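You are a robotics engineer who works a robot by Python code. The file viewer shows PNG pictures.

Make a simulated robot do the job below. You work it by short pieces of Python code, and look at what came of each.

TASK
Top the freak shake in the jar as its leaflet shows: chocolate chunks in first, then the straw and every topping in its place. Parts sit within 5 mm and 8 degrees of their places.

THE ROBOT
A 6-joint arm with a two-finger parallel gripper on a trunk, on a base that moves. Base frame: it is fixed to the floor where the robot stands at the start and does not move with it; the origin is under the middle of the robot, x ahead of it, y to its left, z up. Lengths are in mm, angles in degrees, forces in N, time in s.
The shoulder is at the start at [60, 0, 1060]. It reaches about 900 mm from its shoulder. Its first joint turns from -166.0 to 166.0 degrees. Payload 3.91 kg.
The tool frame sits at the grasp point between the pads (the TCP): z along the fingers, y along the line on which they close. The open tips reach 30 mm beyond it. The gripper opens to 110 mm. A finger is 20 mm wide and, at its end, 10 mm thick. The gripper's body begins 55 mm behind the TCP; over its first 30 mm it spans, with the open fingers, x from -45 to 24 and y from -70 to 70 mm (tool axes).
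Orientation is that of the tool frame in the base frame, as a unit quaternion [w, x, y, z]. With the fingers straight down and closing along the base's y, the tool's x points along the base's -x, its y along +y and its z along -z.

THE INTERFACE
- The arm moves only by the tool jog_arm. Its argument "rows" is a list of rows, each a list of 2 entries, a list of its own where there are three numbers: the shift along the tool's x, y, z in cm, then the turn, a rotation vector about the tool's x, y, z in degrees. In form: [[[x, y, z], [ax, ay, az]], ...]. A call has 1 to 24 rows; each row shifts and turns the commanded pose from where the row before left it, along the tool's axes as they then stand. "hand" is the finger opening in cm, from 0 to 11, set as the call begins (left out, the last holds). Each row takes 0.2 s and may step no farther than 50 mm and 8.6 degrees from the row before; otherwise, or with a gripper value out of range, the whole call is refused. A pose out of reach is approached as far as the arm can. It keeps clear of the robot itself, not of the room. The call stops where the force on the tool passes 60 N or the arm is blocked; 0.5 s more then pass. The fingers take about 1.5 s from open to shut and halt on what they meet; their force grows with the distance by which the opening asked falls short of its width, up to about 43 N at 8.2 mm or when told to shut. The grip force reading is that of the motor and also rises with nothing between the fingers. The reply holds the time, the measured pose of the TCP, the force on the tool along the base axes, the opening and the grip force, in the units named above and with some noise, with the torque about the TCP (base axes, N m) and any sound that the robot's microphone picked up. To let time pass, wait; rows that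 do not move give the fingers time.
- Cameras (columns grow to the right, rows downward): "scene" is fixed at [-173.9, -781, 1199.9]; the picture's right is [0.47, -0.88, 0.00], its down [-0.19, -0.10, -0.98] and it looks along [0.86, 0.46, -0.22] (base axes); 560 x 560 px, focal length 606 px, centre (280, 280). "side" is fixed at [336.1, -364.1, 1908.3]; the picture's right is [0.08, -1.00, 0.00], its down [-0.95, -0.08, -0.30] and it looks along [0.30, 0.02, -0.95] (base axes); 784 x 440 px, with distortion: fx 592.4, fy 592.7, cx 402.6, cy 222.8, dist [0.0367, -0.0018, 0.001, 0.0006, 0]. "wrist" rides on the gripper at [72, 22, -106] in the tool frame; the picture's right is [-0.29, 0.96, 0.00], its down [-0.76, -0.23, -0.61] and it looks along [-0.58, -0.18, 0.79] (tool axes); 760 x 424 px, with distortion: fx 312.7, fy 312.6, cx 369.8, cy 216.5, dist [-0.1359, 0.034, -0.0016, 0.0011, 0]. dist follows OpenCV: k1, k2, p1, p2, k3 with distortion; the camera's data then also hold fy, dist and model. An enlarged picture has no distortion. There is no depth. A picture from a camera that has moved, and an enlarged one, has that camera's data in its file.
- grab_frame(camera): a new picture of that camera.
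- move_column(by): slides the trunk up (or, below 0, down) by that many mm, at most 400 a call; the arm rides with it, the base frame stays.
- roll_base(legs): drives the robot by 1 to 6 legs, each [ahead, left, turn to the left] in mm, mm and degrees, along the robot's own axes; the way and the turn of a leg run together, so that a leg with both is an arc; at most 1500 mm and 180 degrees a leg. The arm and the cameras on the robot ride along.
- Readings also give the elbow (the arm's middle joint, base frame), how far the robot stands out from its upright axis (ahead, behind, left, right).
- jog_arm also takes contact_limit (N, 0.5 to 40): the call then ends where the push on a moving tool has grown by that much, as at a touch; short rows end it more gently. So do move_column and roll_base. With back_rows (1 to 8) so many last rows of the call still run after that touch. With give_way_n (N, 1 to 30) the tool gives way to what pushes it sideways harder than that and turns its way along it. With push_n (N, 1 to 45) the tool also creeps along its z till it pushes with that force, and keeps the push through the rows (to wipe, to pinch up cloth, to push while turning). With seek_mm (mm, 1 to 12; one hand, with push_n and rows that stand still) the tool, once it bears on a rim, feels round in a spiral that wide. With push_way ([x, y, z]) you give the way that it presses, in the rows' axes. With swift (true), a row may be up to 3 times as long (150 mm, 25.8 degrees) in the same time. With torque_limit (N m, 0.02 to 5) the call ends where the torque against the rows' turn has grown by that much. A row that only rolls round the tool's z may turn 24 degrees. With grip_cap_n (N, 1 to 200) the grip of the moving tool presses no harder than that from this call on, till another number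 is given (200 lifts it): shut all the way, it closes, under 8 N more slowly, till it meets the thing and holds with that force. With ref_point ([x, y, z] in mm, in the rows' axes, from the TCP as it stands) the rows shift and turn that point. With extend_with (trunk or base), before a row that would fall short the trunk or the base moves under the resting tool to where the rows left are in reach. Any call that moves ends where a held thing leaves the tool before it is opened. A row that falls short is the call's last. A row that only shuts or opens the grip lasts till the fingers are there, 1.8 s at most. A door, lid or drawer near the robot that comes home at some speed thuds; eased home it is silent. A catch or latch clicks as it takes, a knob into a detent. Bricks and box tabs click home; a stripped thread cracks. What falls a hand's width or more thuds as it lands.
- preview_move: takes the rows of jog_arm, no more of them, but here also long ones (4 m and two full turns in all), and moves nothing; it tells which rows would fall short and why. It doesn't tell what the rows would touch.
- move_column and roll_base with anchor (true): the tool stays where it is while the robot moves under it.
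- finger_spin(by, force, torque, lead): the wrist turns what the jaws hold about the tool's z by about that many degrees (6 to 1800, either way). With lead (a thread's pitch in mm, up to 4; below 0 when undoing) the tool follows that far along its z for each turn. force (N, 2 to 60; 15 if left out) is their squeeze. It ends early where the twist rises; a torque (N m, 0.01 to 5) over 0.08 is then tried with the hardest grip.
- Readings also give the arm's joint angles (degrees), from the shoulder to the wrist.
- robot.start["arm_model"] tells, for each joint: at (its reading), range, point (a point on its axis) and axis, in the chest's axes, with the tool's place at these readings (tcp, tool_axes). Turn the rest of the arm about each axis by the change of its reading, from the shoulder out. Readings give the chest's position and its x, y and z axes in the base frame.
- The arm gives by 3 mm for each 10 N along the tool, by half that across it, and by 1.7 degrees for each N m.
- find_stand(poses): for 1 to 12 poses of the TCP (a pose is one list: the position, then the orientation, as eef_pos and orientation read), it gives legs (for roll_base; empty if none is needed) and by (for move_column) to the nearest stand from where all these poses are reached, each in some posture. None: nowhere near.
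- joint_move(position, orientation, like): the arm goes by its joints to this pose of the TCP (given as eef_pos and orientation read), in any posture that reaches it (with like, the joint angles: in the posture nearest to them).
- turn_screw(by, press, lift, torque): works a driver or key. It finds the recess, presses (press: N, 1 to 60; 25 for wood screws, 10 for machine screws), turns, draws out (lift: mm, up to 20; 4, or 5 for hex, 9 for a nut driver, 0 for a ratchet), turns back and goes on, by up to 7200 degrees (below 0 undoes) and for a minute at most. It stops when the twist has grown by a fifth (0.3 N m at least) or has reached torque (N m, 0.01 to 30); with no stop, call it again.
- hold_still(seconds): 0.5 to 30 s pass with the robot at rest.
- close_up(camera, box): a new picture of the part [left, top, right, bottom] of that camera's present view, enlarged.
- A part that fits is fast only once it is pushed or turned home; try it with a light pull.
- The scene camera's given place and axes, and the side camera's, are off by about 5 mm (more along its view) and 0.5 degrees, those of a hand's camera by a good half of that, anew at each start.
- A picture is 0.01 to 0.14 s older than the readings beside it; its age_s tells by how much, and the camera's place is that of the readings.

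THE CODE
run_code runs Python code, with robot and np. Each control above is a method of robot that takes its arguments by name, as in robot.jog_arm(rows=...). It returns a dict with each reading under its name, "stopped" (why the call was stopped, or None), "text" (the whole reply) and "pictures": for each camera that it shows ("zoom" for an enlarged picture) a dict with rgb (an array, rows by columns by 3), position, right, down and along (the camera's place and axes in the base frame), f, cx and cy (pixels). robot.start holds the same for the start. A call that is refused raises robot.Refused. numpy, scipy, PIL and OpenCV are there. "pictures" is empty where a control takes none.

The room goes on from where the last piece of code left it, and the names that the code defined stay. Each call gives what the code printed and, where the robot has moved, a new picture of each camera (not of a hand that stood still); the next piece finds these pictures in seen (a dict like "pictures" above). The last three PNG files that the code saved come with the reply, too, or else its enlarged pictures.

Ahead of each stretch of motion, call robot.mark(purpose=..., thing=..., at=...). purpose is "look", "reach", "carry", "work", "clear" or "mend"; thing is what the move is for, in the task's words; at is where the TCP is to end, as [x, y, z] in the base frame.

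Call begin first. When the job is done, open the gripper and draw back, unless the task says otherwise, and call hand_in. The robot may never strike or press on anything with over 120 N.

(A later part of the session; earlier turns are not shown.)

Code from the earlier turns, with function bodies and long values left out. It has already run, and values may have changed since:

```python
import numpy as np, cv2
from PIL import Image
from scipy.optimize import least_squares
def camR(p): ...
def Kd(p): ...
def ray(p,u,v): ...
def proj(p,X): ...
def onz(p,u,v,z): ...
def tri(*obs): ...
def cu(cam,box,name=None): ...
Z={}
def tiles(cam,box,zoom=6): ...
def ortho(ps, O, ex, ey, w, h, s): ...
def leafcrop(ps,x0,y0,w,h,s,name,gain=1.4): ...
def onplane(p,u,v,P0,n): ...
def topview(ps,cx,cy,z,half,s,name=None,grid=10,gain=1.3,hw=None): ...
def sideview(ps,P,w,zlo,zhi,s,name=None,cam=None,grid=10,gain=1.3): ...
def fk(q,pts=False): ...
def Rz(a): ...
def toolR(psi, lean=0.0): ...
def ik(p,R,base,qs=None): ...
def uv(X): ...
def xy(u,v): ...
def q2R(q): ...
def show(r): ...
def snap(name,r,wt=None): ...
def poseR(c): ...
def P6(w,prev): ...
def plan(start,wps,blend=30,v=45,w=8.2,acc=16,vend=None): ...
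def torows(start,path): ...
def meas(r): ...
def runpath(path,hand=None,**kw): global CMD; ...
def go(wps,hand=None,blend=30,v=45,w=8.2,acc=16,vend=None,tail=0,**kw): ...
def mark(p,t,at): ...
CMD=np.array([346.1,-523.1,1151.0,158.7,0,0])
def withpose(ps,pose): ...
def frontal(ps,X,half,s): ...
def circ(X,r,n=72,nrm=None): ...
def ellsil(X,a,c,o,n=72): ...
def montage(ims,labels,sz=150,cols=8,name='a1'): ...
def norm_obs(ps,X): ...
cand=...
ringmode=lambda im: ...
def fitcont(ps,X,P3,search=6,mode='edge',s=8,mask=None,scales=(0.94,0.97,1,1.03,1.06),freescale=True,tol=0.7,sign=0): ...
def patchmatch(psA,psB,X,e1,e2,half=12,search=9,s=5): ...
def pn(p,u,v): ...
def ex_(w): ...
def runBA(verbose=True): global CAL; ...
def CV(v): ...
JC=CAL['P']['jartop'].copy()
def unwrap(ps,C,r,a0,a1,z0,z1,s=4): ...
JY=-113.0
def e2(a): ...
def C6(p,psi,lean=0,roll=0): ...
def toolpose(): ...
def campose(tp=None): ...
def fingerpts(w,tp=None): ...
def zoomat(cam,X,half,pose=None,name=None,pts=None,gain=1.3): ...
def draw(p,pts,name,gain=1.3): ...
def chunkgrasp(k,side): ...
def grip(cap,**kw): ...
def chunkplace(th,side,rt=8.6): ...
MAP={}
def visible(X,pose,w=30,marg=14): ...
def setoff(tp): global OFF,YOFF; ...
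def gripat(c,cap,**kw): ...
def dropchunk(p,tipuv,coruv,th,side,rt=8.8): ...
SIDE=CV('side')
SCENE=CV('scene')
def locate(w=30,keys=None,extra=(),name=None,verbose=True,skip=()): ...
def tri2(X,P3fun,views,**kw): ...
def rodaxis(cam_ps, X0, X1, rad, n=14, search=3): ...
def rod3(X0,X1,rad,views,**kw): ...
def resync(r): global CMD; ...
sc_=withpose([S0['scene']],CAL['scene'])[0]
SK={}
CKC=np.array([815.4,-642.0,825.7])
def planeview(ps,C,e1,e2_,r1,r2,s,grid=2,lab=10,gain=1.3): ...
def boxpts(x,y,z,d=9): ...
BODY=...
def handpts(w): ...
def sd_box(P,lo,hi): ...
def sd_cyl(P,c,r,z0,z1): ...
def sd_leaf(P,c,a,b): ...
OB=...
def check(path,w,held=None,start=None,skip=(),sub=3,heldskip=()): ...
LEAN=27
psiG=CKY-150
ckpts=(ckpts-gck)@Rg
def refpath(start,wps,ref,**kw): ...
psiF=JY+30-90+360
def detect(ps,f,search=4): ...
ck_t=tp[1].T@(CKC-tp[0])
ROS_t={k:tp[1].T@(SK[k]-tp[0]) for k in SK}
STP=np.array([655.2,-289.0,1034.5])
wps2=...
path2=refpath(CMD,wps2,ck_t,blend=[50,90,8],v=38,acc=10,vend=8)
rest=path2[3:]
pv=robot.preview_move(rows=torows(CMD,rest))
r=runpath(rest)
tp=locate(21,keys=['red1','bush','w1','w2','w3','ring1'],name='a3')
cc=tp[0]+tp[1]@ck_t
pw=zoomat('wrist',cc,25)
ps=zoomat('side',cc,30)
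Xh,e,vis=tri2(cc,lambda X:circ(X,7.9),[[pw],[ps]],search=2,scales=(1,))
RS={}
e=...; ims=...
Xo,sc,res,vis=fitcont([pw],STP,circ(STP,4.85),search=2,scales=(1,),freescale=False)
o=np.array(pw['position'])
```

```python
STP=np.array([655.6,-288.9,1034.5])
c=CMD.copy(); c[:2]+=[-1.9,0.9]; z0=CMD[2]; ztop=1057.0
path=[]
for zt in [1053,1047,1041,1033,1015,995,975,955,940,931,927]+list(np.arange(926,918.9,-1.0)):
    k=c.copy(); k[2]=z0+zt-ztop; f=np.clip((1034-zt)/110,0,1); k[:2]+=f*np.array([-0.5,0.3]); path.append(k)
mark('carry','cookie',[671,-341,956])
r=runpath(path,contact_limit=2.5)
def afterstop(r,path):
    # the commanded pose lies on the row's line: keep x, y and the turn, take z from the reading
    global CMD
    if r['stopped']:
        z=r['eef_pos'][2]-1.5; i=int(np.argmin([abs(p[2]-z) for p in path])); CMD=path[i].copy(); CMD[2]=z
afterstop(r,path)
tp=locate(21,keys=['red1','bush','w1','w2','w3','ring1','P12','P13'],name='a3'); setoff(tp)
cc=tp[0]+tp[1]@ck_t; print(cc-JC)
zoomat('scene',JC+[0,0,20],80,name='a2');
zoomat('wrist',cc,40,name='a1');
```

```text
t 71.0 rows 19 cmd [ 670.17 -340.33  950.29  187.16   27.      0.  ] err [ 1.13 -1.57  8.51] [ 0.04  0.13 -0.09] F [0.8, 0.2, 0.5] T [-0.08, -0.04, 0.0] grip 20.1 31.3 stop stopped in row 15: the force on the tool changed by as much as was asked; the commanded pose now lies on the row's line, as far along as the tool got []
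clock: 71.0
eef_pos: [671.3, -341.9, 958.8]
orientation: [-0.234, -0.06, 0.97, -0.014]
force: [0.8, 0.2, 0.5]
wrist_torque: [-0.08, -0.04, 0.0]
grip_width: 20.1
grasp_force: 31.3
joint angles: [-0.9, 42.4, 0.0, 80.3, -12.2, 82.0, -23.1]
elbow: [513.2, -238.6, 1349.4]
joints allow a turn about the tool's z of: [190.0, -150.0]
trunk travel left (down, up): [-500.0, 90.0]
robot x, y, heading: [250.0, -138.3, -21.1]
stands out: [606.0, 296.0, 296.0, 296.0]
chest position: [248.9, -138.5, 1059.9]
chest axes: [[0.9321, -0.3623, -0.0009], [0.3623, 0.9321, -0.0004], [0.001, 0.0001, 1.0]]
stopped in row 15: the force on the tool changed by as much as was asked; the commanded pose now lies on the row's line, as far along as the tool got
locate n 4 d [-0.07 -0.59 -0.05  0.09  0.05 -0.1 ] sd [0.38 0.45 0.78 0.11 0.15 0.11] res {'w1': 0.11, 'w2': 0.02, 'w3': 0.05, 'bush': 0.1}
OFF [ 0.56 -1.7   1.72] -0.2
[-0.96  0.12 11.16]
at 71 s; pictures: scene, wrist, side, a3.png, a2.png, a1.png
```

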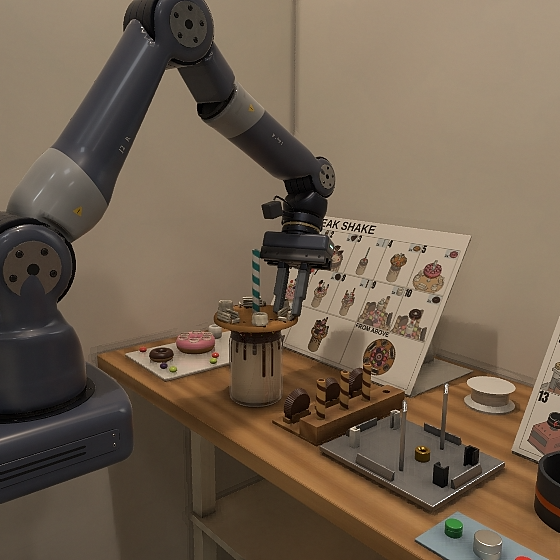

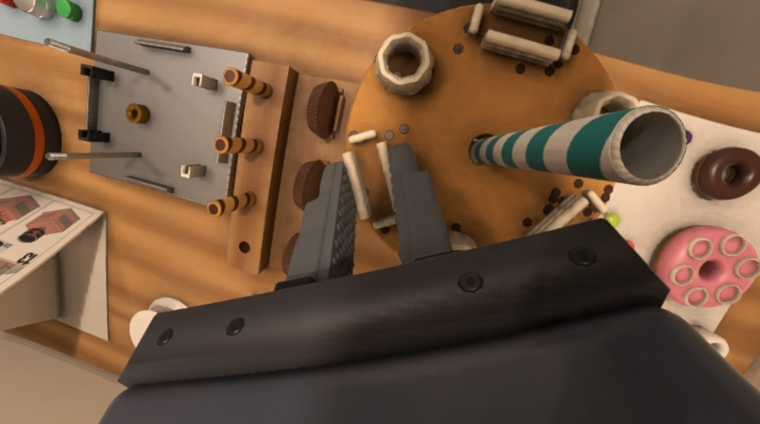

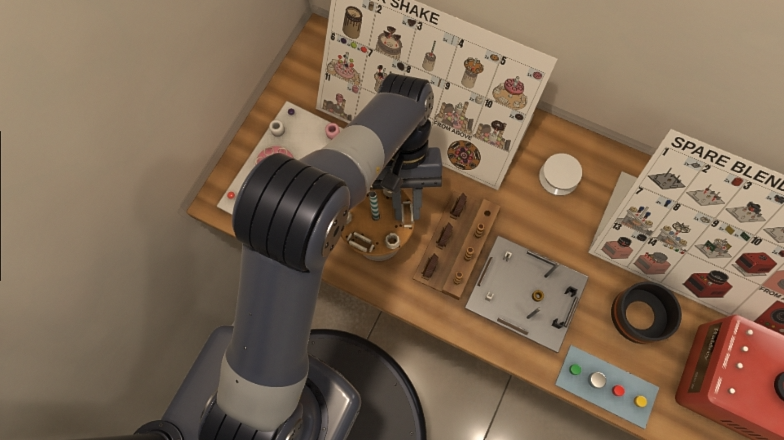

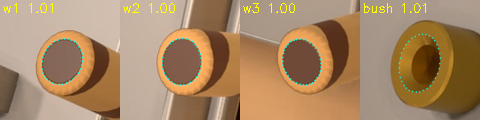

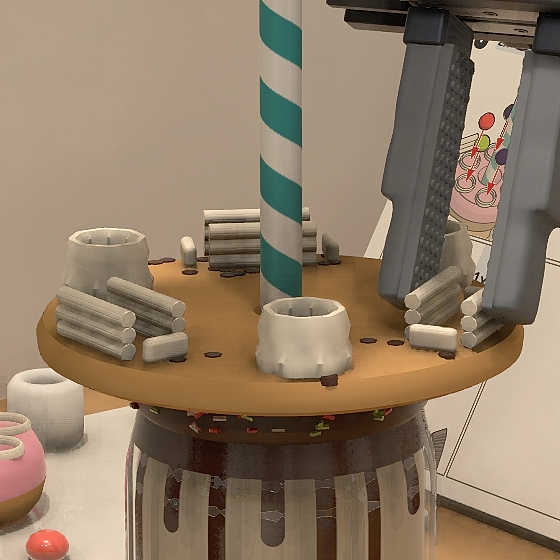

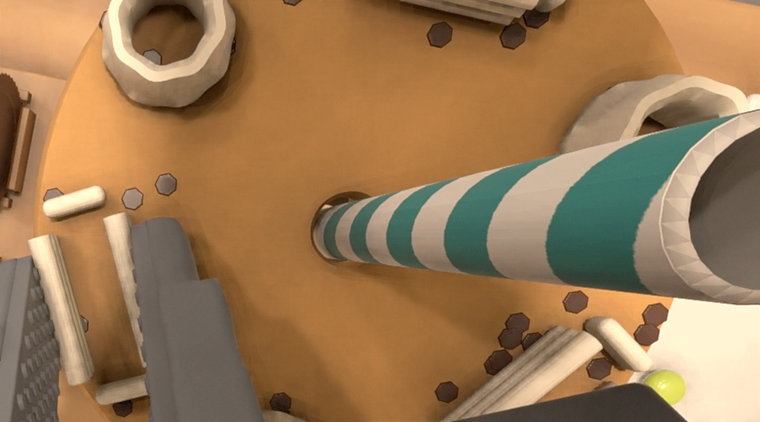

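```python
for k,vs in (('A',['side','scene','wrist']),('C',['scene'])):
    X=tp[0]+tp[1]@ROS_t[k]
    if len(vs)>1:
        Xr,e,vis=tri2(X,lambda X:circ(X,9.9),[[zoomat(v,X,25)] for v in vs],search=2.5,mode=lambda im:im.mean(2),tol=1.2,scales=(1,)); print(k,Xr,Xr-JC,e)
DC=np.mean([CAL['P']['ring%d'%i] for i in range(6)],0); print(DC,[np.degrees(np.arctan2(*(CAL['P']['ring%d'%i]-DC)[1::-1])).round(1) for i in range(6)])
TRAY=788.0
a=planeview(SCENE,np.r_[DC[:2],TRAY],e2(-53.4),[0,0,1],(-46,46),(-14,42),8)
b=planeview(CV('v3'),np.r_[DC[:2],TRAY+13.3],e2(-90),e2(0),(-28,28),(-28,28),8)
Image.fromarray(np.hstack([a,b])).save('a1.png')
CT=JC[2]+10
def cookie_obs(yaw,C):
    def f(P):
        d=sd_cyl(P,C,69.5,C[2]-10,C[2])
        for i in range(3):
            c=C+55*e2(yaw+90+120*i); d=np.minimum(d,np.minimum(sd_cyl(P,c,13.5,C[2],C[2]+10),sd_cyl(P,c,11.8,C[2],C[2]+16)))
            Q=(P-C)@Rz(yaw+30+120*i); Q[:,1]=np.abs(Q[:,1])
            for lo,hi in (([44.4,-16.2,0],[49,16.2,14.3]),([61,-16.2,0],[65.6,16.2,14.3]),([48.5,19.5,0],[61.5,23.3,7])): d=np.minimum(d,sd_box(Q,lo,hi))
        return d
    return f
CK=np.r_[JC[:2],CT]; OB['cookie']=cookie_obs(JY,CK)
OB['wm']=lambda P:sd_cyl(P,[868.7,-60.1],13.5,788,815); OB['pm']=lambda P:sd_cyl(P,[866,-175],13.5,788,815); OB['cd']=lambda P:sd_cyl(P,[704.5,-48],24,788,806)
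for k in cand: OB[k]=(lambda c:(lambda P:sd_cyl(P,c,7.3,788,799)))(CAL['P'][k])
dn_t=np.array([-4.5,0,24.5])
Rd=toolR(180,LEAN); deq=np.r_[DC[:2],TRAY+13.3]; gd=deq-Rd@dn_t; print(gd)
wps=[[CMD[0]+2,CMD[1],CMD[2]+35],C6([745,-300,1015],185,LEAN),C6(gd+[0,-15,130],180,LEAN),C6(gd+[0,0,50],180,LEAN),C6(gd,180,LEAN)]
path1=plan(CMD,wps,blend=[25,60,60,20],vend=10); check(path1[:3],30); check(path1[3:],94,start=path1[2])
cf=np.array(C6(CK+[0,0,13.3+3]-toolR(JY+270,LEAN)@dn_t,JY+270,LEAN))
check([cf],79,start=cf); check([cf],86,start=cf)
```

```text
A [ 611.1  -321.77  941.93] [-43.82 -33.29  27.21] [(0.27, 0.996), (0.16, 0.995), (0.2, 0.996)]
[787.84 -66.7  816.23] [np.float64(30.0), np.float64(90.0), np.float64(150.0), np.float64(-149.9), np.float64(-90.0), np.float64(-30.0)]
[794.95 -66.7  825.17]
rows 3 joint margin 23 max step [3. 3. 0. 7. 2. 5. 3.] {('hand', 'straw'): (7.1, 0), ('hand', 'jar'): (17.0, 0), ('hand', 'cookie'): (4.3, 0)}
rows 11 joint margin 19 max step [4. 4. 0. 2. 2. 3. 5.] {('hand', 'tray'): (5.9, 10), ('hand', 'red2'): (6.1, 10)}
rows 1 joint margin 32 max step  {('hand', 'straw'): (4.9, 0), ('hand', 'jar'): (18.9, 0), ('hand', 'cookie'): (2.0, 0)}
rows 1 joint margin 32 max step  {('hand', 'straw'): (4.9, 0), ('hand', 'jar'): (18.9, 0), ('hand', 'cookie'): (2.0, 0)}
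at 71 s; pictures: a1.png
```

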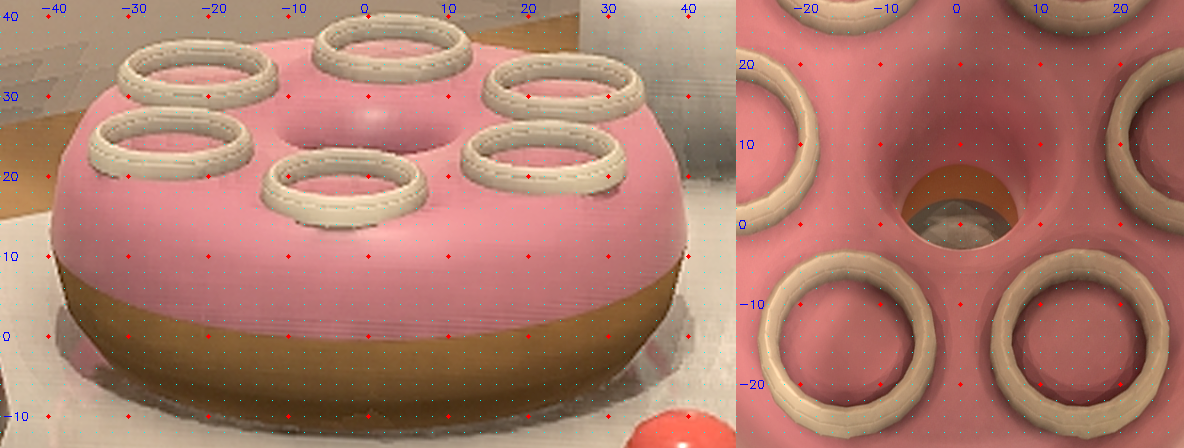

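```python
mark('clear','cookie',CMD[:3]+[40,20,50])
r=runpath([CMD.copy()],hand=30)
OFF=np.array([0.0,-1.2,1.6]); YOFF=0.1
wps=[[CMD[0]+2,CMD[1],CMD[2]+35],C6([745,-300,1015],185,LEAN),C6(gd+[0,-15,130],180,LEAN),C6(gd+[0,0,50],180,LEAN),C6(gd,180,LEAN)]
path1=plan(CMD,wps,blend=[25,60,60,20],vend=10)
r=runpath(path1[:4])
mark('reach','pink donut',gd)
r=runpath(plan(CMD,[C6(gd+[0,-15,130],180,LEAN),C6(gd+[0,0,50],180,LEAN),C6(gd+[0,0,22],180,LEAN)],blend=[60,20],vend=10),hand=94)
tp=locate(94,name='a1'); setoff(tp); print(tp[0]-gd)
```

```text
t 71.5 rows 1 cmd [ 670.18 -340.33  957.3   187.16   27.      0.  ] err [-0.28  0.03  1.5 ] [ 0.14  0.25 -0.12] F [-0.2, -0.6, 0.7] T [0.0, 0.0, 0.01] grip 29.6 0.1 stop None [('mean force', [0.04, -0.32, -0.55])]
t 72.8 rows 4 cmd [ 741.95 -285.18 1006.51  184.72   27.      0.  ] err [ 0.25 -1.12  1.29] [-0.16  0.2   0.04] F [-0.7, 1.0, -0.1] T [0.02, -0.01, 0.03] grip 29.6 0.1 stop None []
t 75.9 rows 11 cmd [794.95 -65.5  845.57 179.9   27.     0.  ] err [-0.45 -1.6   2.23] [-0.11  0.18  0.13] F [-0.4, -0.1, 0.1] T [-0.03, -0.01, 0.0] grip 94.7 0.0 stop None []
locate n 9 d [-0.   -0.85  0.76 -0.07  0.   -0.15] sd [0.16 0.16 0.33 0.14 0.18 0.09] res {'red1': 0.09, 'red2': 0.02, 'grn2': 0.06, 'ring0': 0.1, 'ring1': 0.1, 'ring2': 0.06, 'ring3': 0.09, 'ring4': 0.05, 'ring5': 0.1}
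OFF [-0.   -2.05  2.36] -0.05
[-0.   -0.85 22.76]
at 76 s; pictures: scene, wrist, side, a1.png
```

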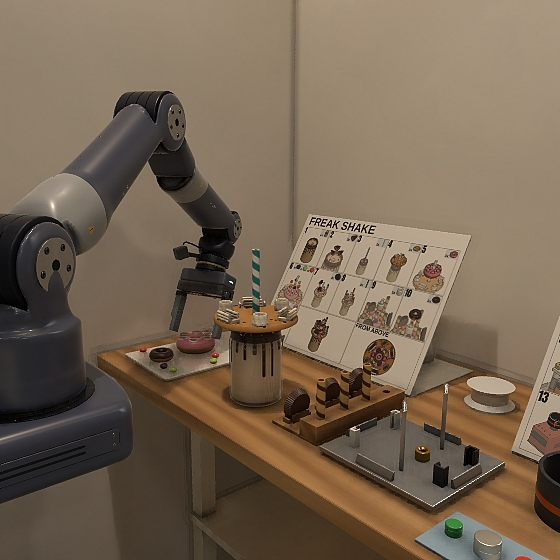

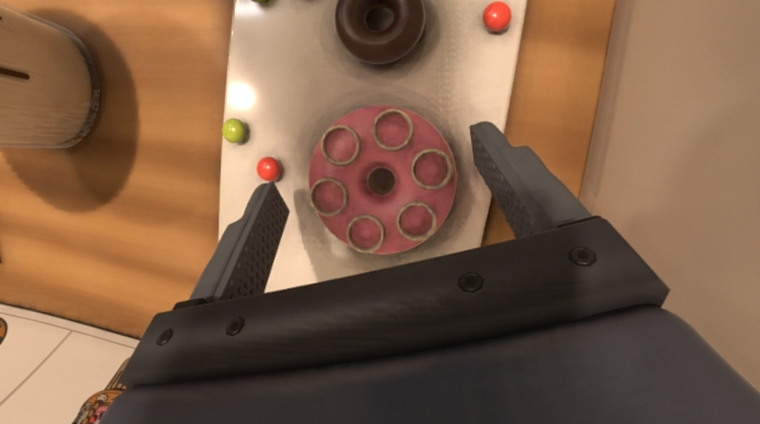

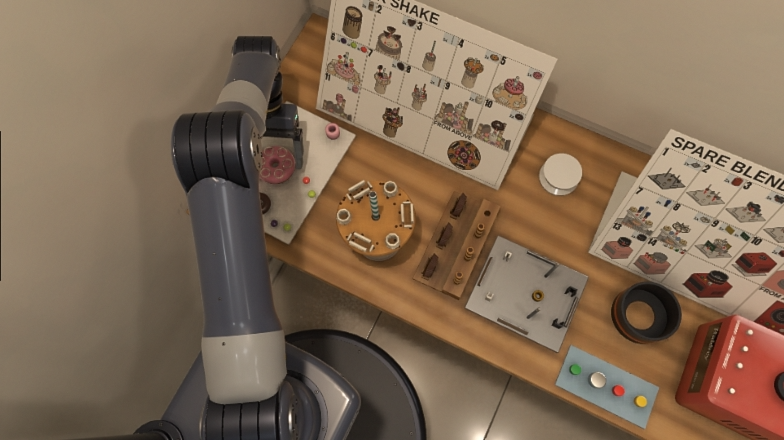

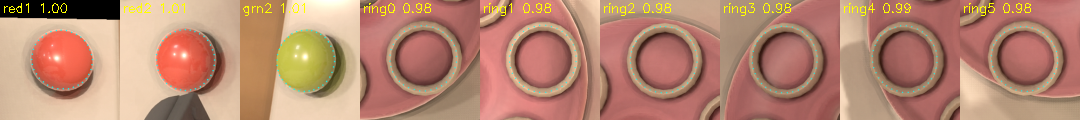

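```python
rosmode=lambda im:im.mean(2)
def meas_cookie(use=(0,1,2),name=None):
    global CK,CKYAW,ROS
    ims=[];out={}
    for i in use:
        X=CK+55*e2(CKYAW+90+120*i)+[0,0,16]; vs=[[zoomat('side',X,25)]]
        if i!=0: vs.append([zoomat('scene',X,25)])
        if len(vs)>1: Xr,e,vis=tri2(X,lambda X:circ(X,9.9),vs,search=2.5,mode=rosmode,tol=1.2,scales=(1,)); out[i]=Xr; ims+=vis; print(i,Xr,e)
        else: Xo,sc,res,vis=fitcont(vs[0],X,circ(X,9.9),search=2.5,mode=rosmode,tol=1.2,scales=(1,)); out[i]=Xo; ims.append(vis)
    z=np.mean([out[i][2] for i in out if i!=0]); o=CAL['side'][0]
    for i in out: out[i]=o+(out[i]-o)*(z-o[2])/(out[i][2]-o[2])
    f=least_squares(lambda y:np.concatenate([(y[:2]+55*e2(y[2]+90+120*i)[:2]-out[i][:2]) for i in out]),[CK[0],CK[1],CKYAW])
    CK=np.r_[f.x[:2],z-16]; CKYAW=f.x[2]; print('cookie',CK,CK-JC,CKYAW,f.fun)
    ROS=[CK+55*e2(CKYAW+90+120*i)+[0,0,16] for i in range(3)]
    if name: montage(ims,['']*9,160,8,name)
    return ims
def meas_straw():
    global STP
    ps=zoomat('side',STP,30); Xo,sc,res,vis=fitcont([ps],STP,circ(STP,4.85),search=2.5,scales=(1,),sign=1); o=CAL['side'][0]
    X=o+(Xo-o)*(1034.5-o[2])/(Xo[2]-o[2])
    e,a,b,res=rodaxis([zoomat('scene',X-[0,0,15],45)],X-[0,0,20],X-[0,0,2],6,n=4)
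    print('straw top',X-JC,'scene lateral',round(a,2),round(b,2),round(sc,3)); STP=X; return vis
CKYAW=JY; CK[2]=925.7
ims=meas_cookie(); ims.append(meas_straw())
CD=np.array([704.5,-48,797.])
pw=zoomat('wrist',CD,30)
montage(ims,['']*9,160,8,'a1')
a=planeview([pw],CD,e2(-90),e2(0),(-28,28),(-28,28),7); b=planeview(SIDE,CD,e2(-90),e2(0),(-28,28),(-28,28),7); c_=planeview(SCENE,np.r_[CD[:2],TRAY],e2(-50),[0,0,1],(-28,28),(-18,38),7)
Image.fromarray(np.hstack([a,b,c_])).save('a2.png')
r=go([C6(gd,180,LEAN)],acc=8)
tp=locate(94); setoff(tp); print(tp[0]-gd)
zoomat('scene',deq,55,name='a3',pts=fingerpts(94));
```

```text
1 [ 647.98 -234.04  941.62] [(0.12, 0.999), (0.12, 0.982)]
2 [ 611.01 -321.73  941.55] [(0.04, 0.998), (0.04, 0.99)]
cookie [ 654.81 -288.58  925.59] [-0.1  -0.1  10.87] -112.89022087264533 [ 0.04  0.    0.01  0.03 -0.05 -0.03]
straw top [  0.58  -0.23 119.78] scene lateral 0.16 0.06 0.996
t 76.8 rows 3 cmd [794.96 -64.65 822.81 180.05  27.     0.  ] err [ 0.84 -3.25  1.79] [-0.11  0.18 -0.02] F [-0.1, 0.2, -0.6] T [-0.03, 0.0, -0.02] grip 94.7 0.1 stop None []
locate n 9 d [ 0.58 -0.88  0.22  0.15  0.25 -0.05] sd [0.11 0.11 0.41 0.14 0.17 0.07] res {'red2': 0.08, 'grn2': 0.14, 'ring0': 0.07, 'ring1': 0.1, 'ring2': 0.03, 'ring3': 0.05, 'ring4': 0.03, 'ring5': 0.06, 'P11': 0.1}
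OFF [ 0.57 -2.93  2.58] -0.1
[ 0.58 -0.88  0.22]
at 77 s; pictures: scene, wrist, side, a1.png, a2.png, a3.png
```

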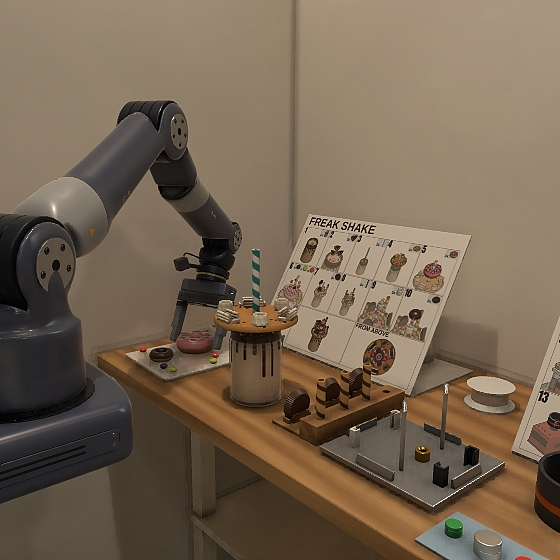

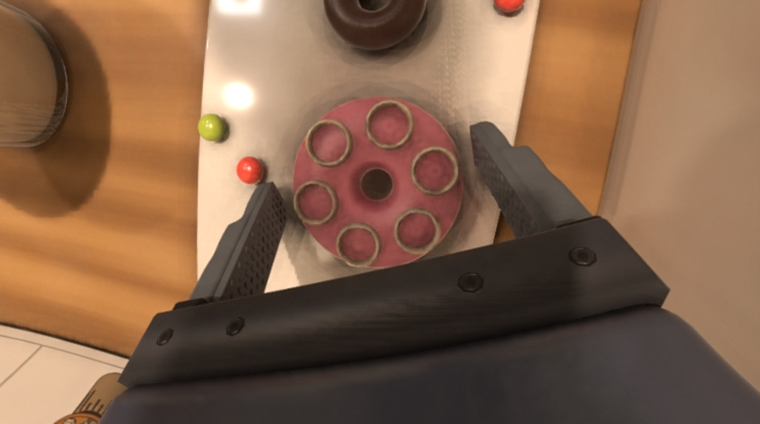

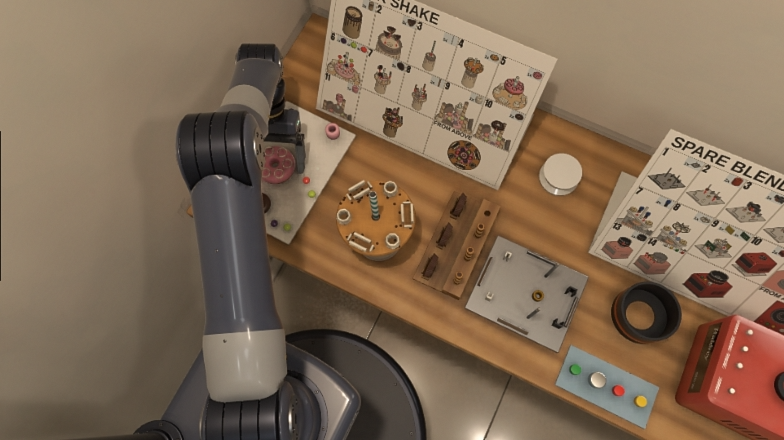

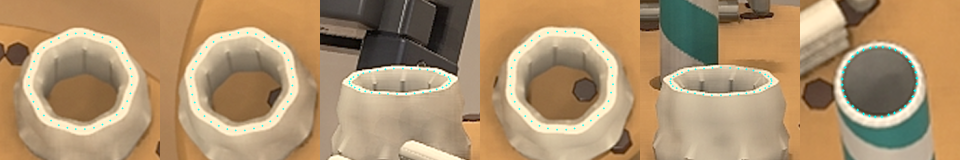

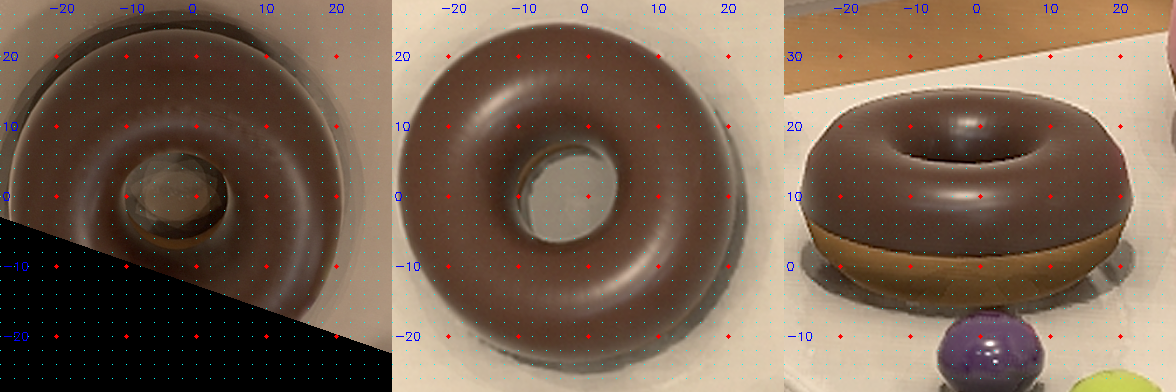

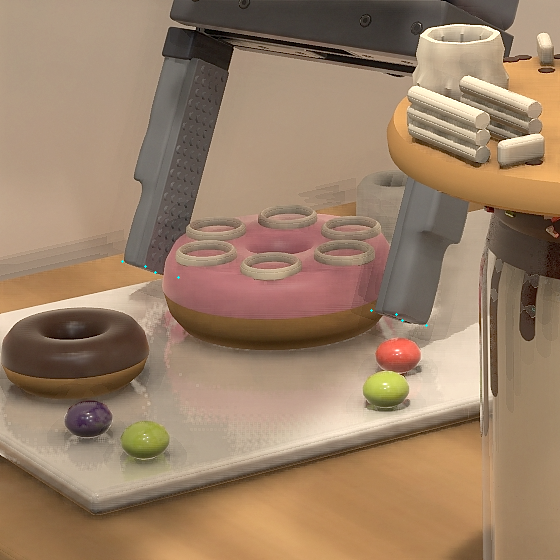

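```python
CD=np.array([705.0,-45.0,796.5]); OB['cd']=lambda P:sd_cyl(P,CD,24,788,806)
OB['cookie']=cookie_obs(CKYAW,CK)
tp=toolpose(); dn_t=tp[1].T@(deq-tp[0]); dn_t[1]=0; print(dn_t)
RING_t=[tp[1].T@(CAL['P']['ring%d'%i]-deq)+dn_t for i in range(6)]
for i in range(6): MAP.pop('ring%d'%i)
r=grip(22)
dpts=np.vstack([circ(deq+[0,0,dz],rr,40) for dz,rr in((-13.3,28),(-13.3,18),(-8,37),(0,40),(15,37))]); dpts=(dpts-tp[0])@tp[1]
OFF=np.array([0.2,-1.5,2.0])
psiD=CKYAW+270
wps=[C6(deq+[0,0,150],178,LEAN),C6([745,-140,1072],168,LEAN),C6([STP[0],STP[1],1072],psiD,LEAN),C6([STP[0],STP[1],1060],psiD,LEAN)]
path=refpath(CMD,wps,dn_t,blend=[60,70,10],v=42,acc=12,vend=8); check(path,79,dpts,heldskip=('tray',))
if 75<r['grip_width']<82:
    mark('carry','pink donut',[661,-291,966])
    r=runpath(path)
    tp=locate(79,keys=[k for k in MAP if k not in('pur1','grn1')],name='a3'); setoff(tp)
    dc=tp[0]+tp[1]@dn_t; print(dc-STP)
    pw=zoomat('wrist',dc,45,name='a1',pts=np.vstack([circ(dc,7.5,24),circ(STP,4.85,24)]+[circ(tp[0]+tp[1]@X,9.15,16) for X in RING_t]))
    pc=zoomat('scene',dc-[0,0,10],55,name='a2',pts=np.vstack([circ(dc,39.7)]))
```

```text
[-4.09  0.   24.96]
t 78.0 rows 1 cmd [794.96 -64.65 822.81 180.05  27.     0.  ] err [ 0.94 -1.65  1.59] [-0.    0.18 -0.05] F [0.9, 0.3, -0.8] T [0.0, 0.02, 0.01] grip 77.2 20.1 stop None [('mean force', [-0.12, 0.01, -0.22])]
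rows 15 joint margin 10 max step [5. 4. 0. 4. 1. 4. 2.] {('hand', 'tray'): (8.7, 0), ('hand', 'red2'): (12.9, 0), ('held', 'straw'): (16.4, 14), ('held', 'wm'): (28.0, 0), ('held', 'cd'): (21.1, 0), ('held', 'red2'): (23.7, 0)}
t 82.1 rows 15 cmd [ 662.38 -290.19 1082.09  157.21   27.      0.  ] err [ 0.52 -1.31  2.81] [ 0.23  0.09 -0.03] F [0.9, -0.5, 0.4] T [-0.03, 0.03, 0.01] grip 77.1 19.9 stop None []
locate n 4 d [ 0.04 -0.21 -0.33  0.28 -0.03 -0.  ] sd [0.85 0.64 0.27 0.09 0.16 0.03] res {'red1': 0.1, 'red2': 0.02, 'grn2': 0.15, 'bush': 0.04}
OFF [ 0.24 -1.71  1.67] -0.1
[ 0.05 -0.08 25.18]
at 82 s; pictures: scene, wrist, side, a3.png, a1.png, a2.png
```

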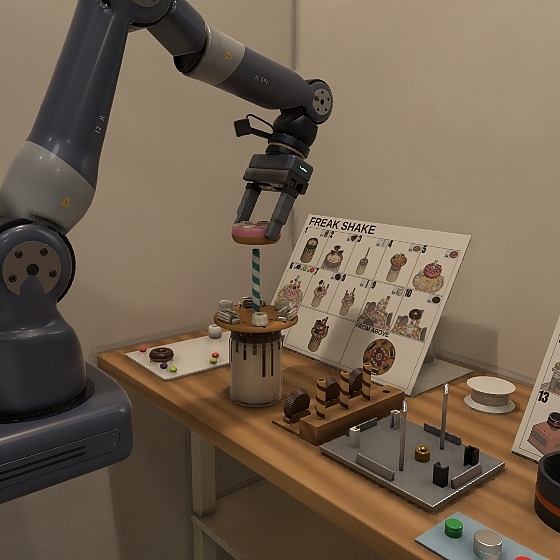

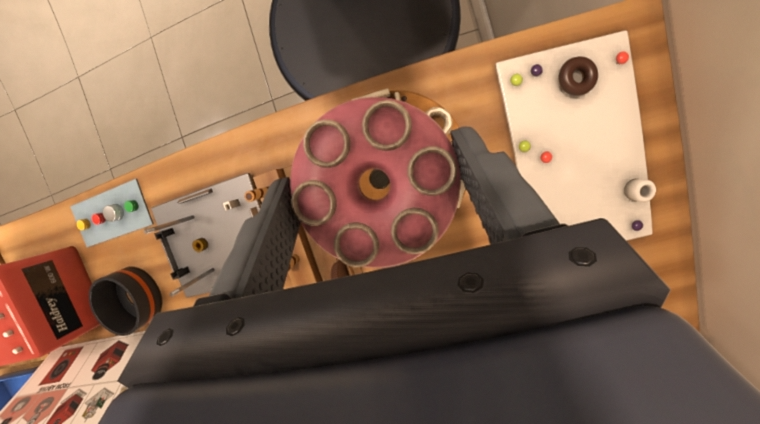

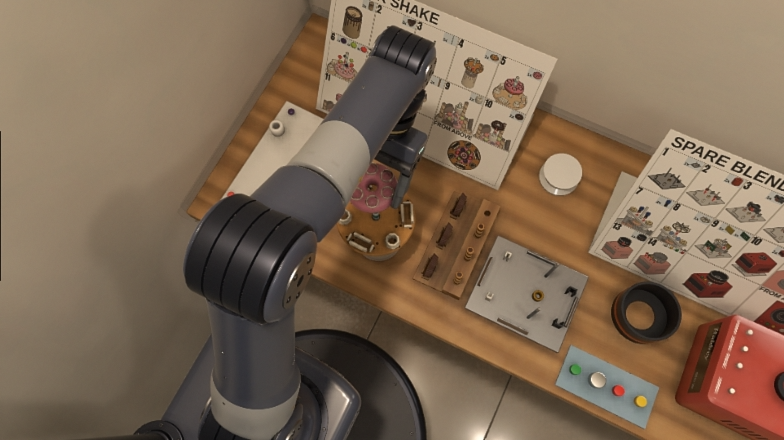

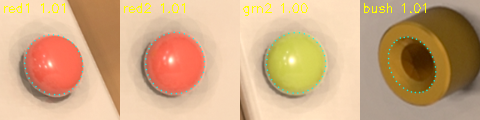

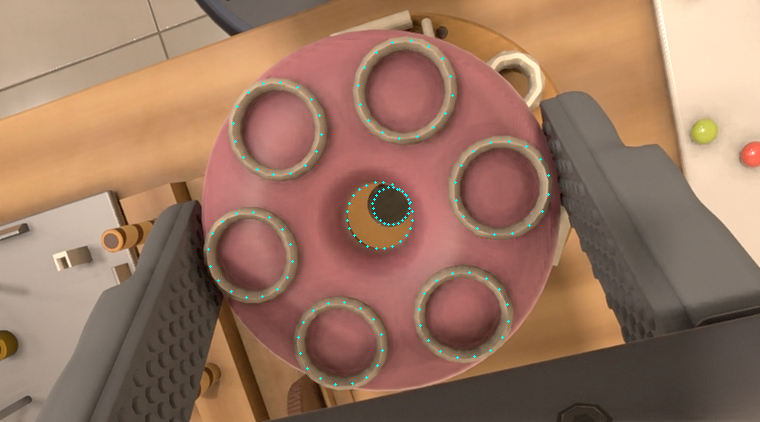

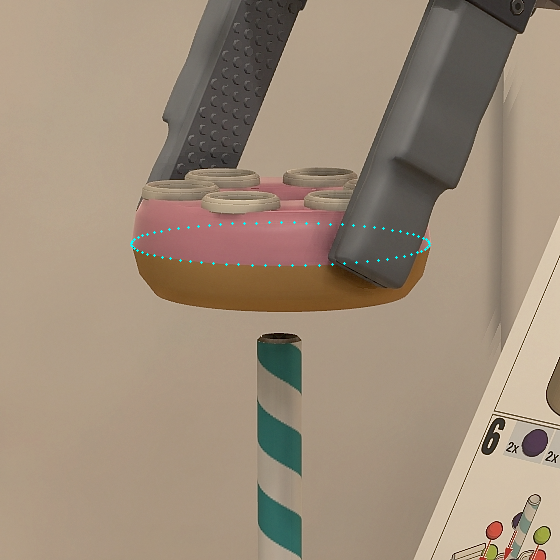

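```python
def slide(ref_now,zs,xy_top,xy_bot,zbot,limit=2.5):
    c=CMD.copy(); path=[]
    for z in zs:
        f=np.clip((1034-z)/(1034-zbot),0,1); t=np.array(xy_top)[:2]*(1-f)+np.array(xy_bot)[:2]*f
        k=c.copy(); k[:2]+=t-ref_now[:2]; k[2]+=z-ref_now[2]; path.append(k)
    r=runpath(path,contact_limit=limit); afterstop(r,path); return r,path
zf=CK[2]+13.3+2.8
r,path=slide(dc,[1055,1048,1040,1030,1015,995,975,957,948,944,zf],STP,[655.0,-288.6],zf)
MAP['ros1']=('rosette',ROS[1]); MAP['ros2']=('rosette',ROS[2])
tp=locate(77,keys=[k for k in MAP if k not in('pur1','grn1')],name='a3'); setoff(tp)
dc=tp[0]+tp[1]@dn_t; print(dc-CK)
pw=zoomat('wrist',dc,55,name='a1',pts=np.vstack([circ(tp[0]+tp[1]@X,9.15,16) for X in RING_t]))
pc=zoomat('scene',dc+[0,0,20],70,name='a2')
```

```text
t 87.5 rows 11 cmd [ 661.84 -290.    964.11  157.21   27.      0.  ] err [ 0.16 -0.7   1.19] [ 0.23  0.09 -0.03] F [-0.3, -0.4, -0.7] T [0.01, -0.02, 0.01] grip 77.1 19.5 stop None []
locate n 8 d [ 0.19  0.2  -0.5   0.31  0.08  0.01] sd [0.18 0.19 0.16 0.05 0.07 0.03] res {'red2': 0.05, 'grn2': 0.08, 'pur2': 0.04, 'w1': 0.09, 'w2': 0.1, 'bush': 0.13, 'ros1': 0.06, 'ros2': 0.15}
OFF [ 0.42 -1.51  1.17] -0.09
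[ 0.33  0.19 15.62]
at 87 s; pictures: scene, wrist, side, a3.png, a1.png, a2.png
```

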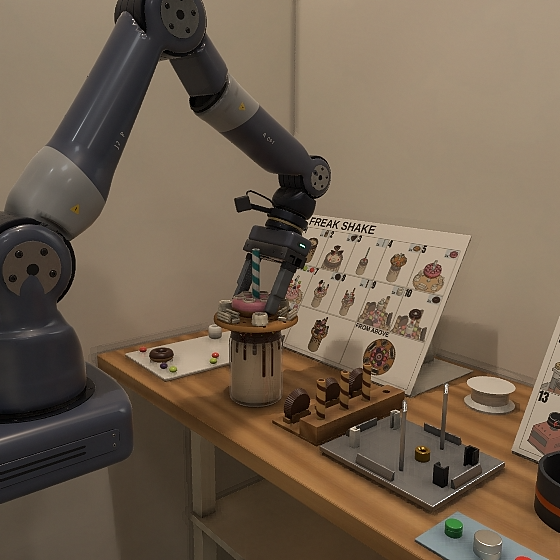

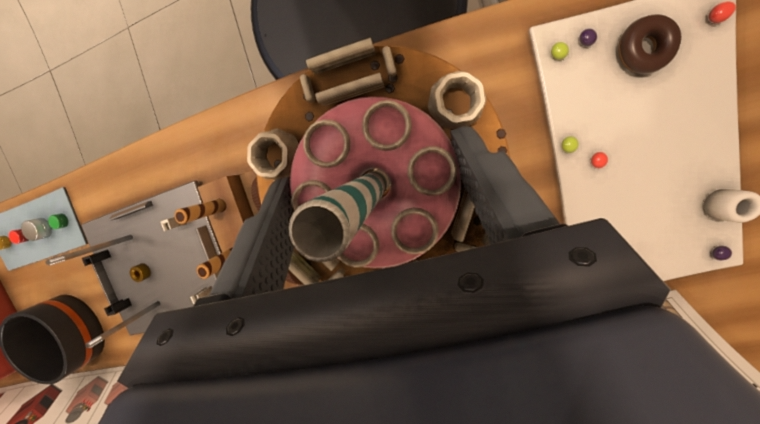

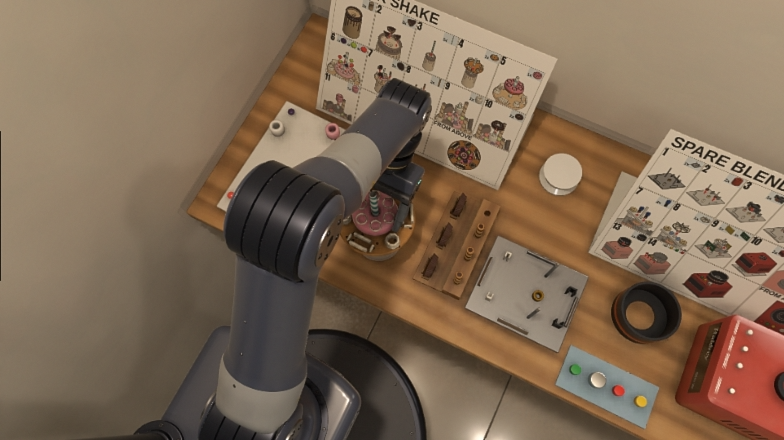

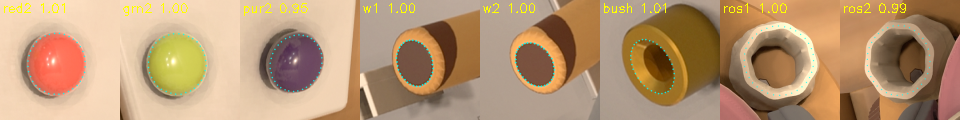

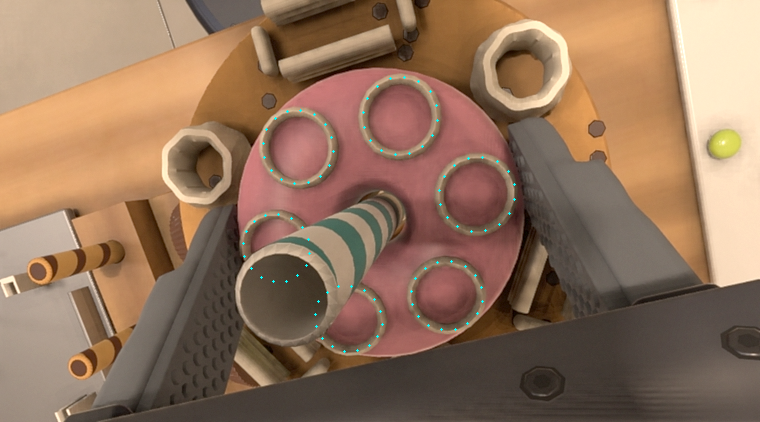

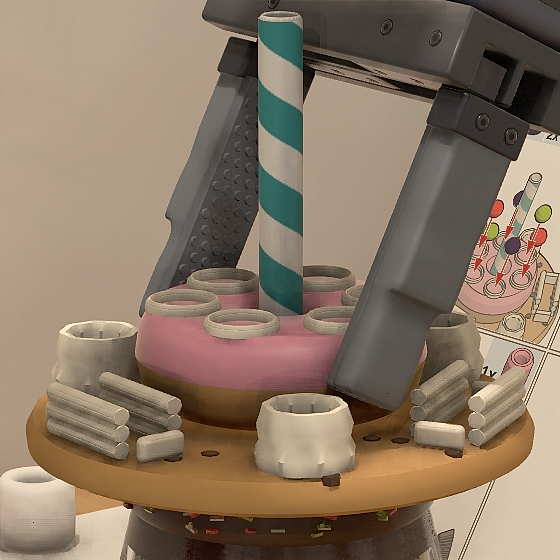

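```python
mark('clear','pink donut',CMD[:3]+[45,-15,45])
r=runpath([CMD.copy()],hand=86)
print(uv(tri((withpose([Z['s_leaf']],CAL['side'])[0],101,10),(sc_,294.5,262))[0]))
DN=np.r_[CK[:2],CK[2]]; DNY=CKYAW
OB['donut']=lambda P:np.minimum(sd_cyl(P,DN,40,DN[2],DN[2]+22),sd_cyl(P,DN,37.4,DN[2],DN[2]+29.4))
def clear_at(p,R,w,skip=()):
    W=np.vstack([BODY,handpts(w)])@R.T+p
    d={k:float(fn(W).min()) for k,fn in OB.items() if k not in skip}; k=min(d,key=d.get); return k,round(d[k],1)
order=[('pur2',7,187,3),('pur1',187,187,-3),('grn1',127,127,-5),('grn2',307,127,5),('red2',247,247,-5),('red1',67,247,5)]
gone=[]
for k,th,psi,dx in order:
    gone.append(k); X=CAL['P'][k]
    print(k,psi,[(a,)+clear_at(np.r_[X[:2],TRAY+32.2]-dx*e2(a),toolR(a),22,gone+['tray']) for a in range(97,260,15)])
```

```text
t 88.2 rows 1 cmd [ 661.84 -290.    964.11  157.21   27.      0.  ] err [ 0.26 -1.    2.29] [ 0.23  0.09 -0.03] F [0.1, 0.1, 0.2] T [0.0, 0.0, 0.03] grip 86.2 0.1 stop None [('mean force', [-0.15, 0.13, -0.44])]
[1062.11  274.77]
pur2 187 [(97, 'wall', -20.1), (112, 'wall', -15.2), (127, 'wall', -2.7), (142, 'wall', 16.6), (157, 'wall', 26.4), (172, 'wall', 18.0), (187, 'leaf1', 8.3), (202, 'wall', 13.1), (217, 'wm', 10.0), (232, 'wm', 8.4), (247, 'wm', 9.4)]
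pur1 187 [(97, 'cd', 2.7), (112, 'cd', 3.3), (127, 'grn1', 3.5), (142, 'grn1', -1.4), (157, 'grn1', -1.7), (172, 'grn1', -1.2), (187, 'grn1', -2.7), (202, 'grn1', -4.7), (217, 'grn1', 0.1), (232, 'grn1', 4.0), (247, 'grn1', 7.4)]
grn1 127 [(97, 'cd', 25.4), (112, 'cd', 23.1), (127, 'cd', 24.0), (142, 'cd', 26.5), (157, 'cd', 26.1), (172, 'cd', 27.4), (187, 'cd', 31.1), (202, 'cd', 36.8), (217, 'cookie', 42.1), (232, 'cookie', 40.3), (247, 'cookie', 15.1)]
grn2 127 [(97, 'red2', 3.5), (112, 'red2', 3.5), (127, 'red2', 3.2), (142, 'red2', 0.8), (157, 'red2', -0.8), (172, 'red2', 3.8), (187, 'red2', 7.7), (202, 'red2', 11.3), (217, 'cookie', 9.3), (232, 'cookie', -2.8), (247, 'cookie', -2.8)]
red2 247 [(97, 'cookie', 47.9), (112, 'cookie', 41.2), (127, 'cookie', 43.6), (142, 'cookie', 51.2), (157, 'cookie', 47.9), (172, 'cookie', 46.1), (187, 'cd', 50.0), (202, 'cookie', 43.5), (217, 'cookie', 20.1), (232, 'cookie', 8.7), (247, 'cookie', 4.6)]
red1 247 [(97, 'wall', -36.9), (112, 'wall', -32.4), (127, 'wall', -20.2), (142, 'wall', -1.4), (157, 'wall', 7.8), (172, 'wall', -1.0), (187, 'wall', -6.8), (202, 'wall', -6.9), (217, 'wall', -1.1), (232, 'wall', 10.2), (247, 'wall', 26.0)]
at 88 s; pictures: scene, wrist, side
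```

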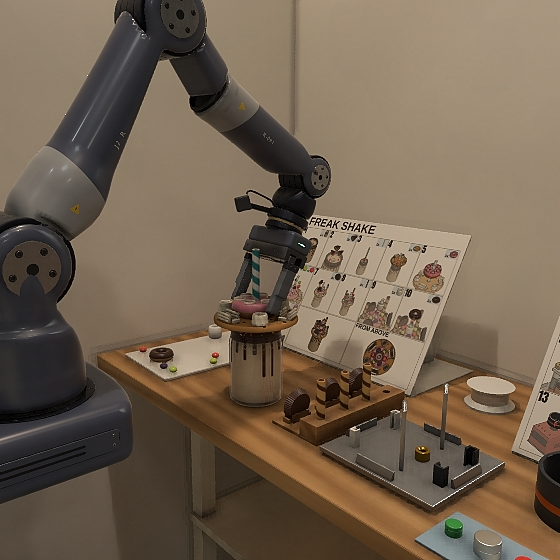

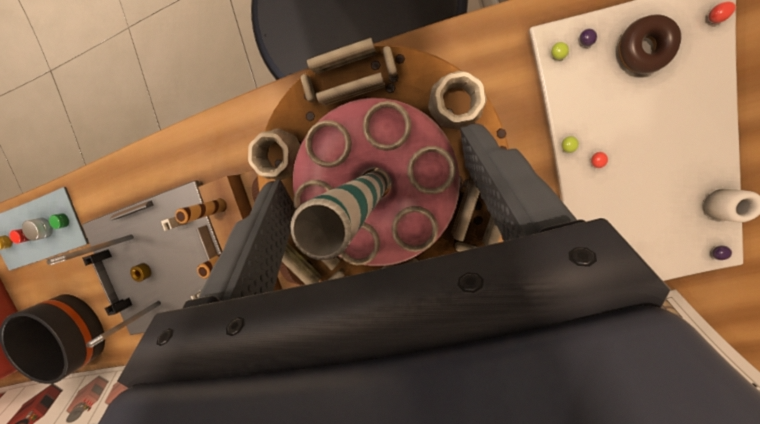

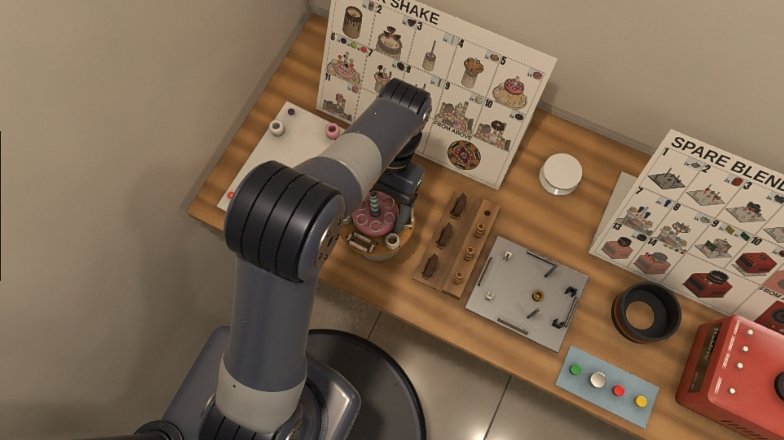

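```python
o,rr=ray(sc_,294.5,150); nrm=np.cross(rr,[0,0,1]); print('wall corner',uv(onplane(withpose([Z['s_leaf']],CAL['side'])[0],103,10,o,nrm)))
def candypick(k,psi,dx): return np.r_[CAL['P'][k][:2],TRAY+32.2]-dx*e2(psi)
g=candypick('pur2',159,3)
OFFT=np.array([0.0,-2.2,2.0]); 
p0=plan(CMD,[CMD[:3]+[8,-2,28],[*(CMD[:3]+[62,-8,52]),157,20]],blend=20); check(p0,86)
OFF=OFFT.copy(); YOFF=-0.1
p1=plan(p0[-1],[C6([850,-150,985],159,3),C6(g+[0,0,70],159),C6(g,159)],blend=[70,30],vend=9); check(p1,22,start=p0[-1],skip=('pur2',)); check(p1[:4],86,start=p0[-1])
```

```text
wall corner [1164.98  373.74]
rows 5 joint margin 26 max step [1. 1. 0. 4. 0. 3. 1.] {('hand', 'straw'): (6.5, 0), ('hand', 'jar'): (22.3, 0), ('hand', 'cookie'): (2.4, 0), ('hand', 'donut'): (2.4, 0)}
rows 13 joint margin 27 max step [4. 5. 0. 5. 1. 3. 4.] {('hand', 'leaf1'): (27.2, 12), ('hand', 'wall'): (27.0, 10), ('hand', 'tray'): (2.2, 12), ('hand', 'wm'): (29.5, 12)}
rows 4 joint margin 27 max step [4. 2. 0. 2. 1. 3. 4.] {}
at 88 s; pictures: none, as the robot has not moved
```

```python
OB['wall']=lambda P:362-P@e2(69)
mark('clear','pink donut',p0[-1][:3])
r=runpath(p0)
mark('reach','purple candy',g)
r=runpath(p1,hand=22)
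tp=locate(22,name='a3',skip=('ros1','ros2')); setoff(tp); print(tp[0]-g)
pw=zoomat('wrist',CAL['P']['pur2'],22,name='a1',pts=np.vstack([fingerpts(22),circ(CAL['P']['pur2'],7.1,16)]))
def meas_donut(name=None,use=range(6)):
    global DN,DNY,RINGS
    out={};ims=[]; o=CAL['side'][0]; z=CK[2]+28.2; ps=zoomat('side',DN+[0,0,28],45)
    for i in use:
        X=np.r_[DN[:2],z]+26.87*e2(DNY+60*i); Xo,sc,res,vis=fitcont([ps],X,circ(X,9.15),search=2.5,mode=ringmode,tol=1.2,scales=(1,)); ims.append(vis)
        out[i]=o+(Xo-o)*(z-o[2])/(Xo[2]-o[2])
    f=least_squares(lambda y:np.concatenate([(y[:2]+26.87*e2(y[2]+60*i)[:2]-out[i][:2]) for i in out]),[DN[0],DN[1],DNY],loss='cauchy',f_scale=0.2)
    DN=np.r_[f.x[:2],CK[2]]; DNY=f.x[2]; print('donut',DN-JC,DNY,f.fun)
    RINGS=[np.r_[DN[:2],z]+26.87*e2(DNY+60*i) for i in range(6)]
    if name: draw(ps,np.vstack([circ(X,9.15,16) for X in RINGS]),name)
meas_donut('a2')
```

```text
t 89.6 rows 5 cmd [ 723.84 -298.   1016.11  157.     20.      0.  ] err [ 0.06 -0.    0.49] [-0.    0.21  0.17] F [0.2, 0.6, -0.4] T [0.0, -0.03, 0.0] grip 86.2 0.1 stop None []
t 92.7 rows 13 cmd [917.16 -78.92 818.2  159.1    0.     0.  ] err [ 0.84 -0.48  1.4 ] [ 0.    0.   -0.19] F [0.2, -0.8, 1.1] T [0.02, 0.03, 0.01] grip 22.4 0.0 stop None []
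locate n 3 d [ 1.28 -0.47 -0.7   0.12 -0.03 -0.1 ] sd [0.41 0.33 0.74 0.19 0.19 0.12] res {'pur2': 0.07, 'P10': 0.01, 'P11': 0.08}
OFF [ 1.28 -2.67  1.3 ] -0.2
[ 1.28 -0.47 -0.7 ]
donut [ 0.03 -0.5  10.87] -112.35238221598667 [-0.02 -0.    0.05  0.02  0.17 -0.49 -0.05  0.02 -0.05  0.03 -0.04  0.01]
at 93 s; pictures: scene, wrist, side, a3.png, a1.png, a2.png
```

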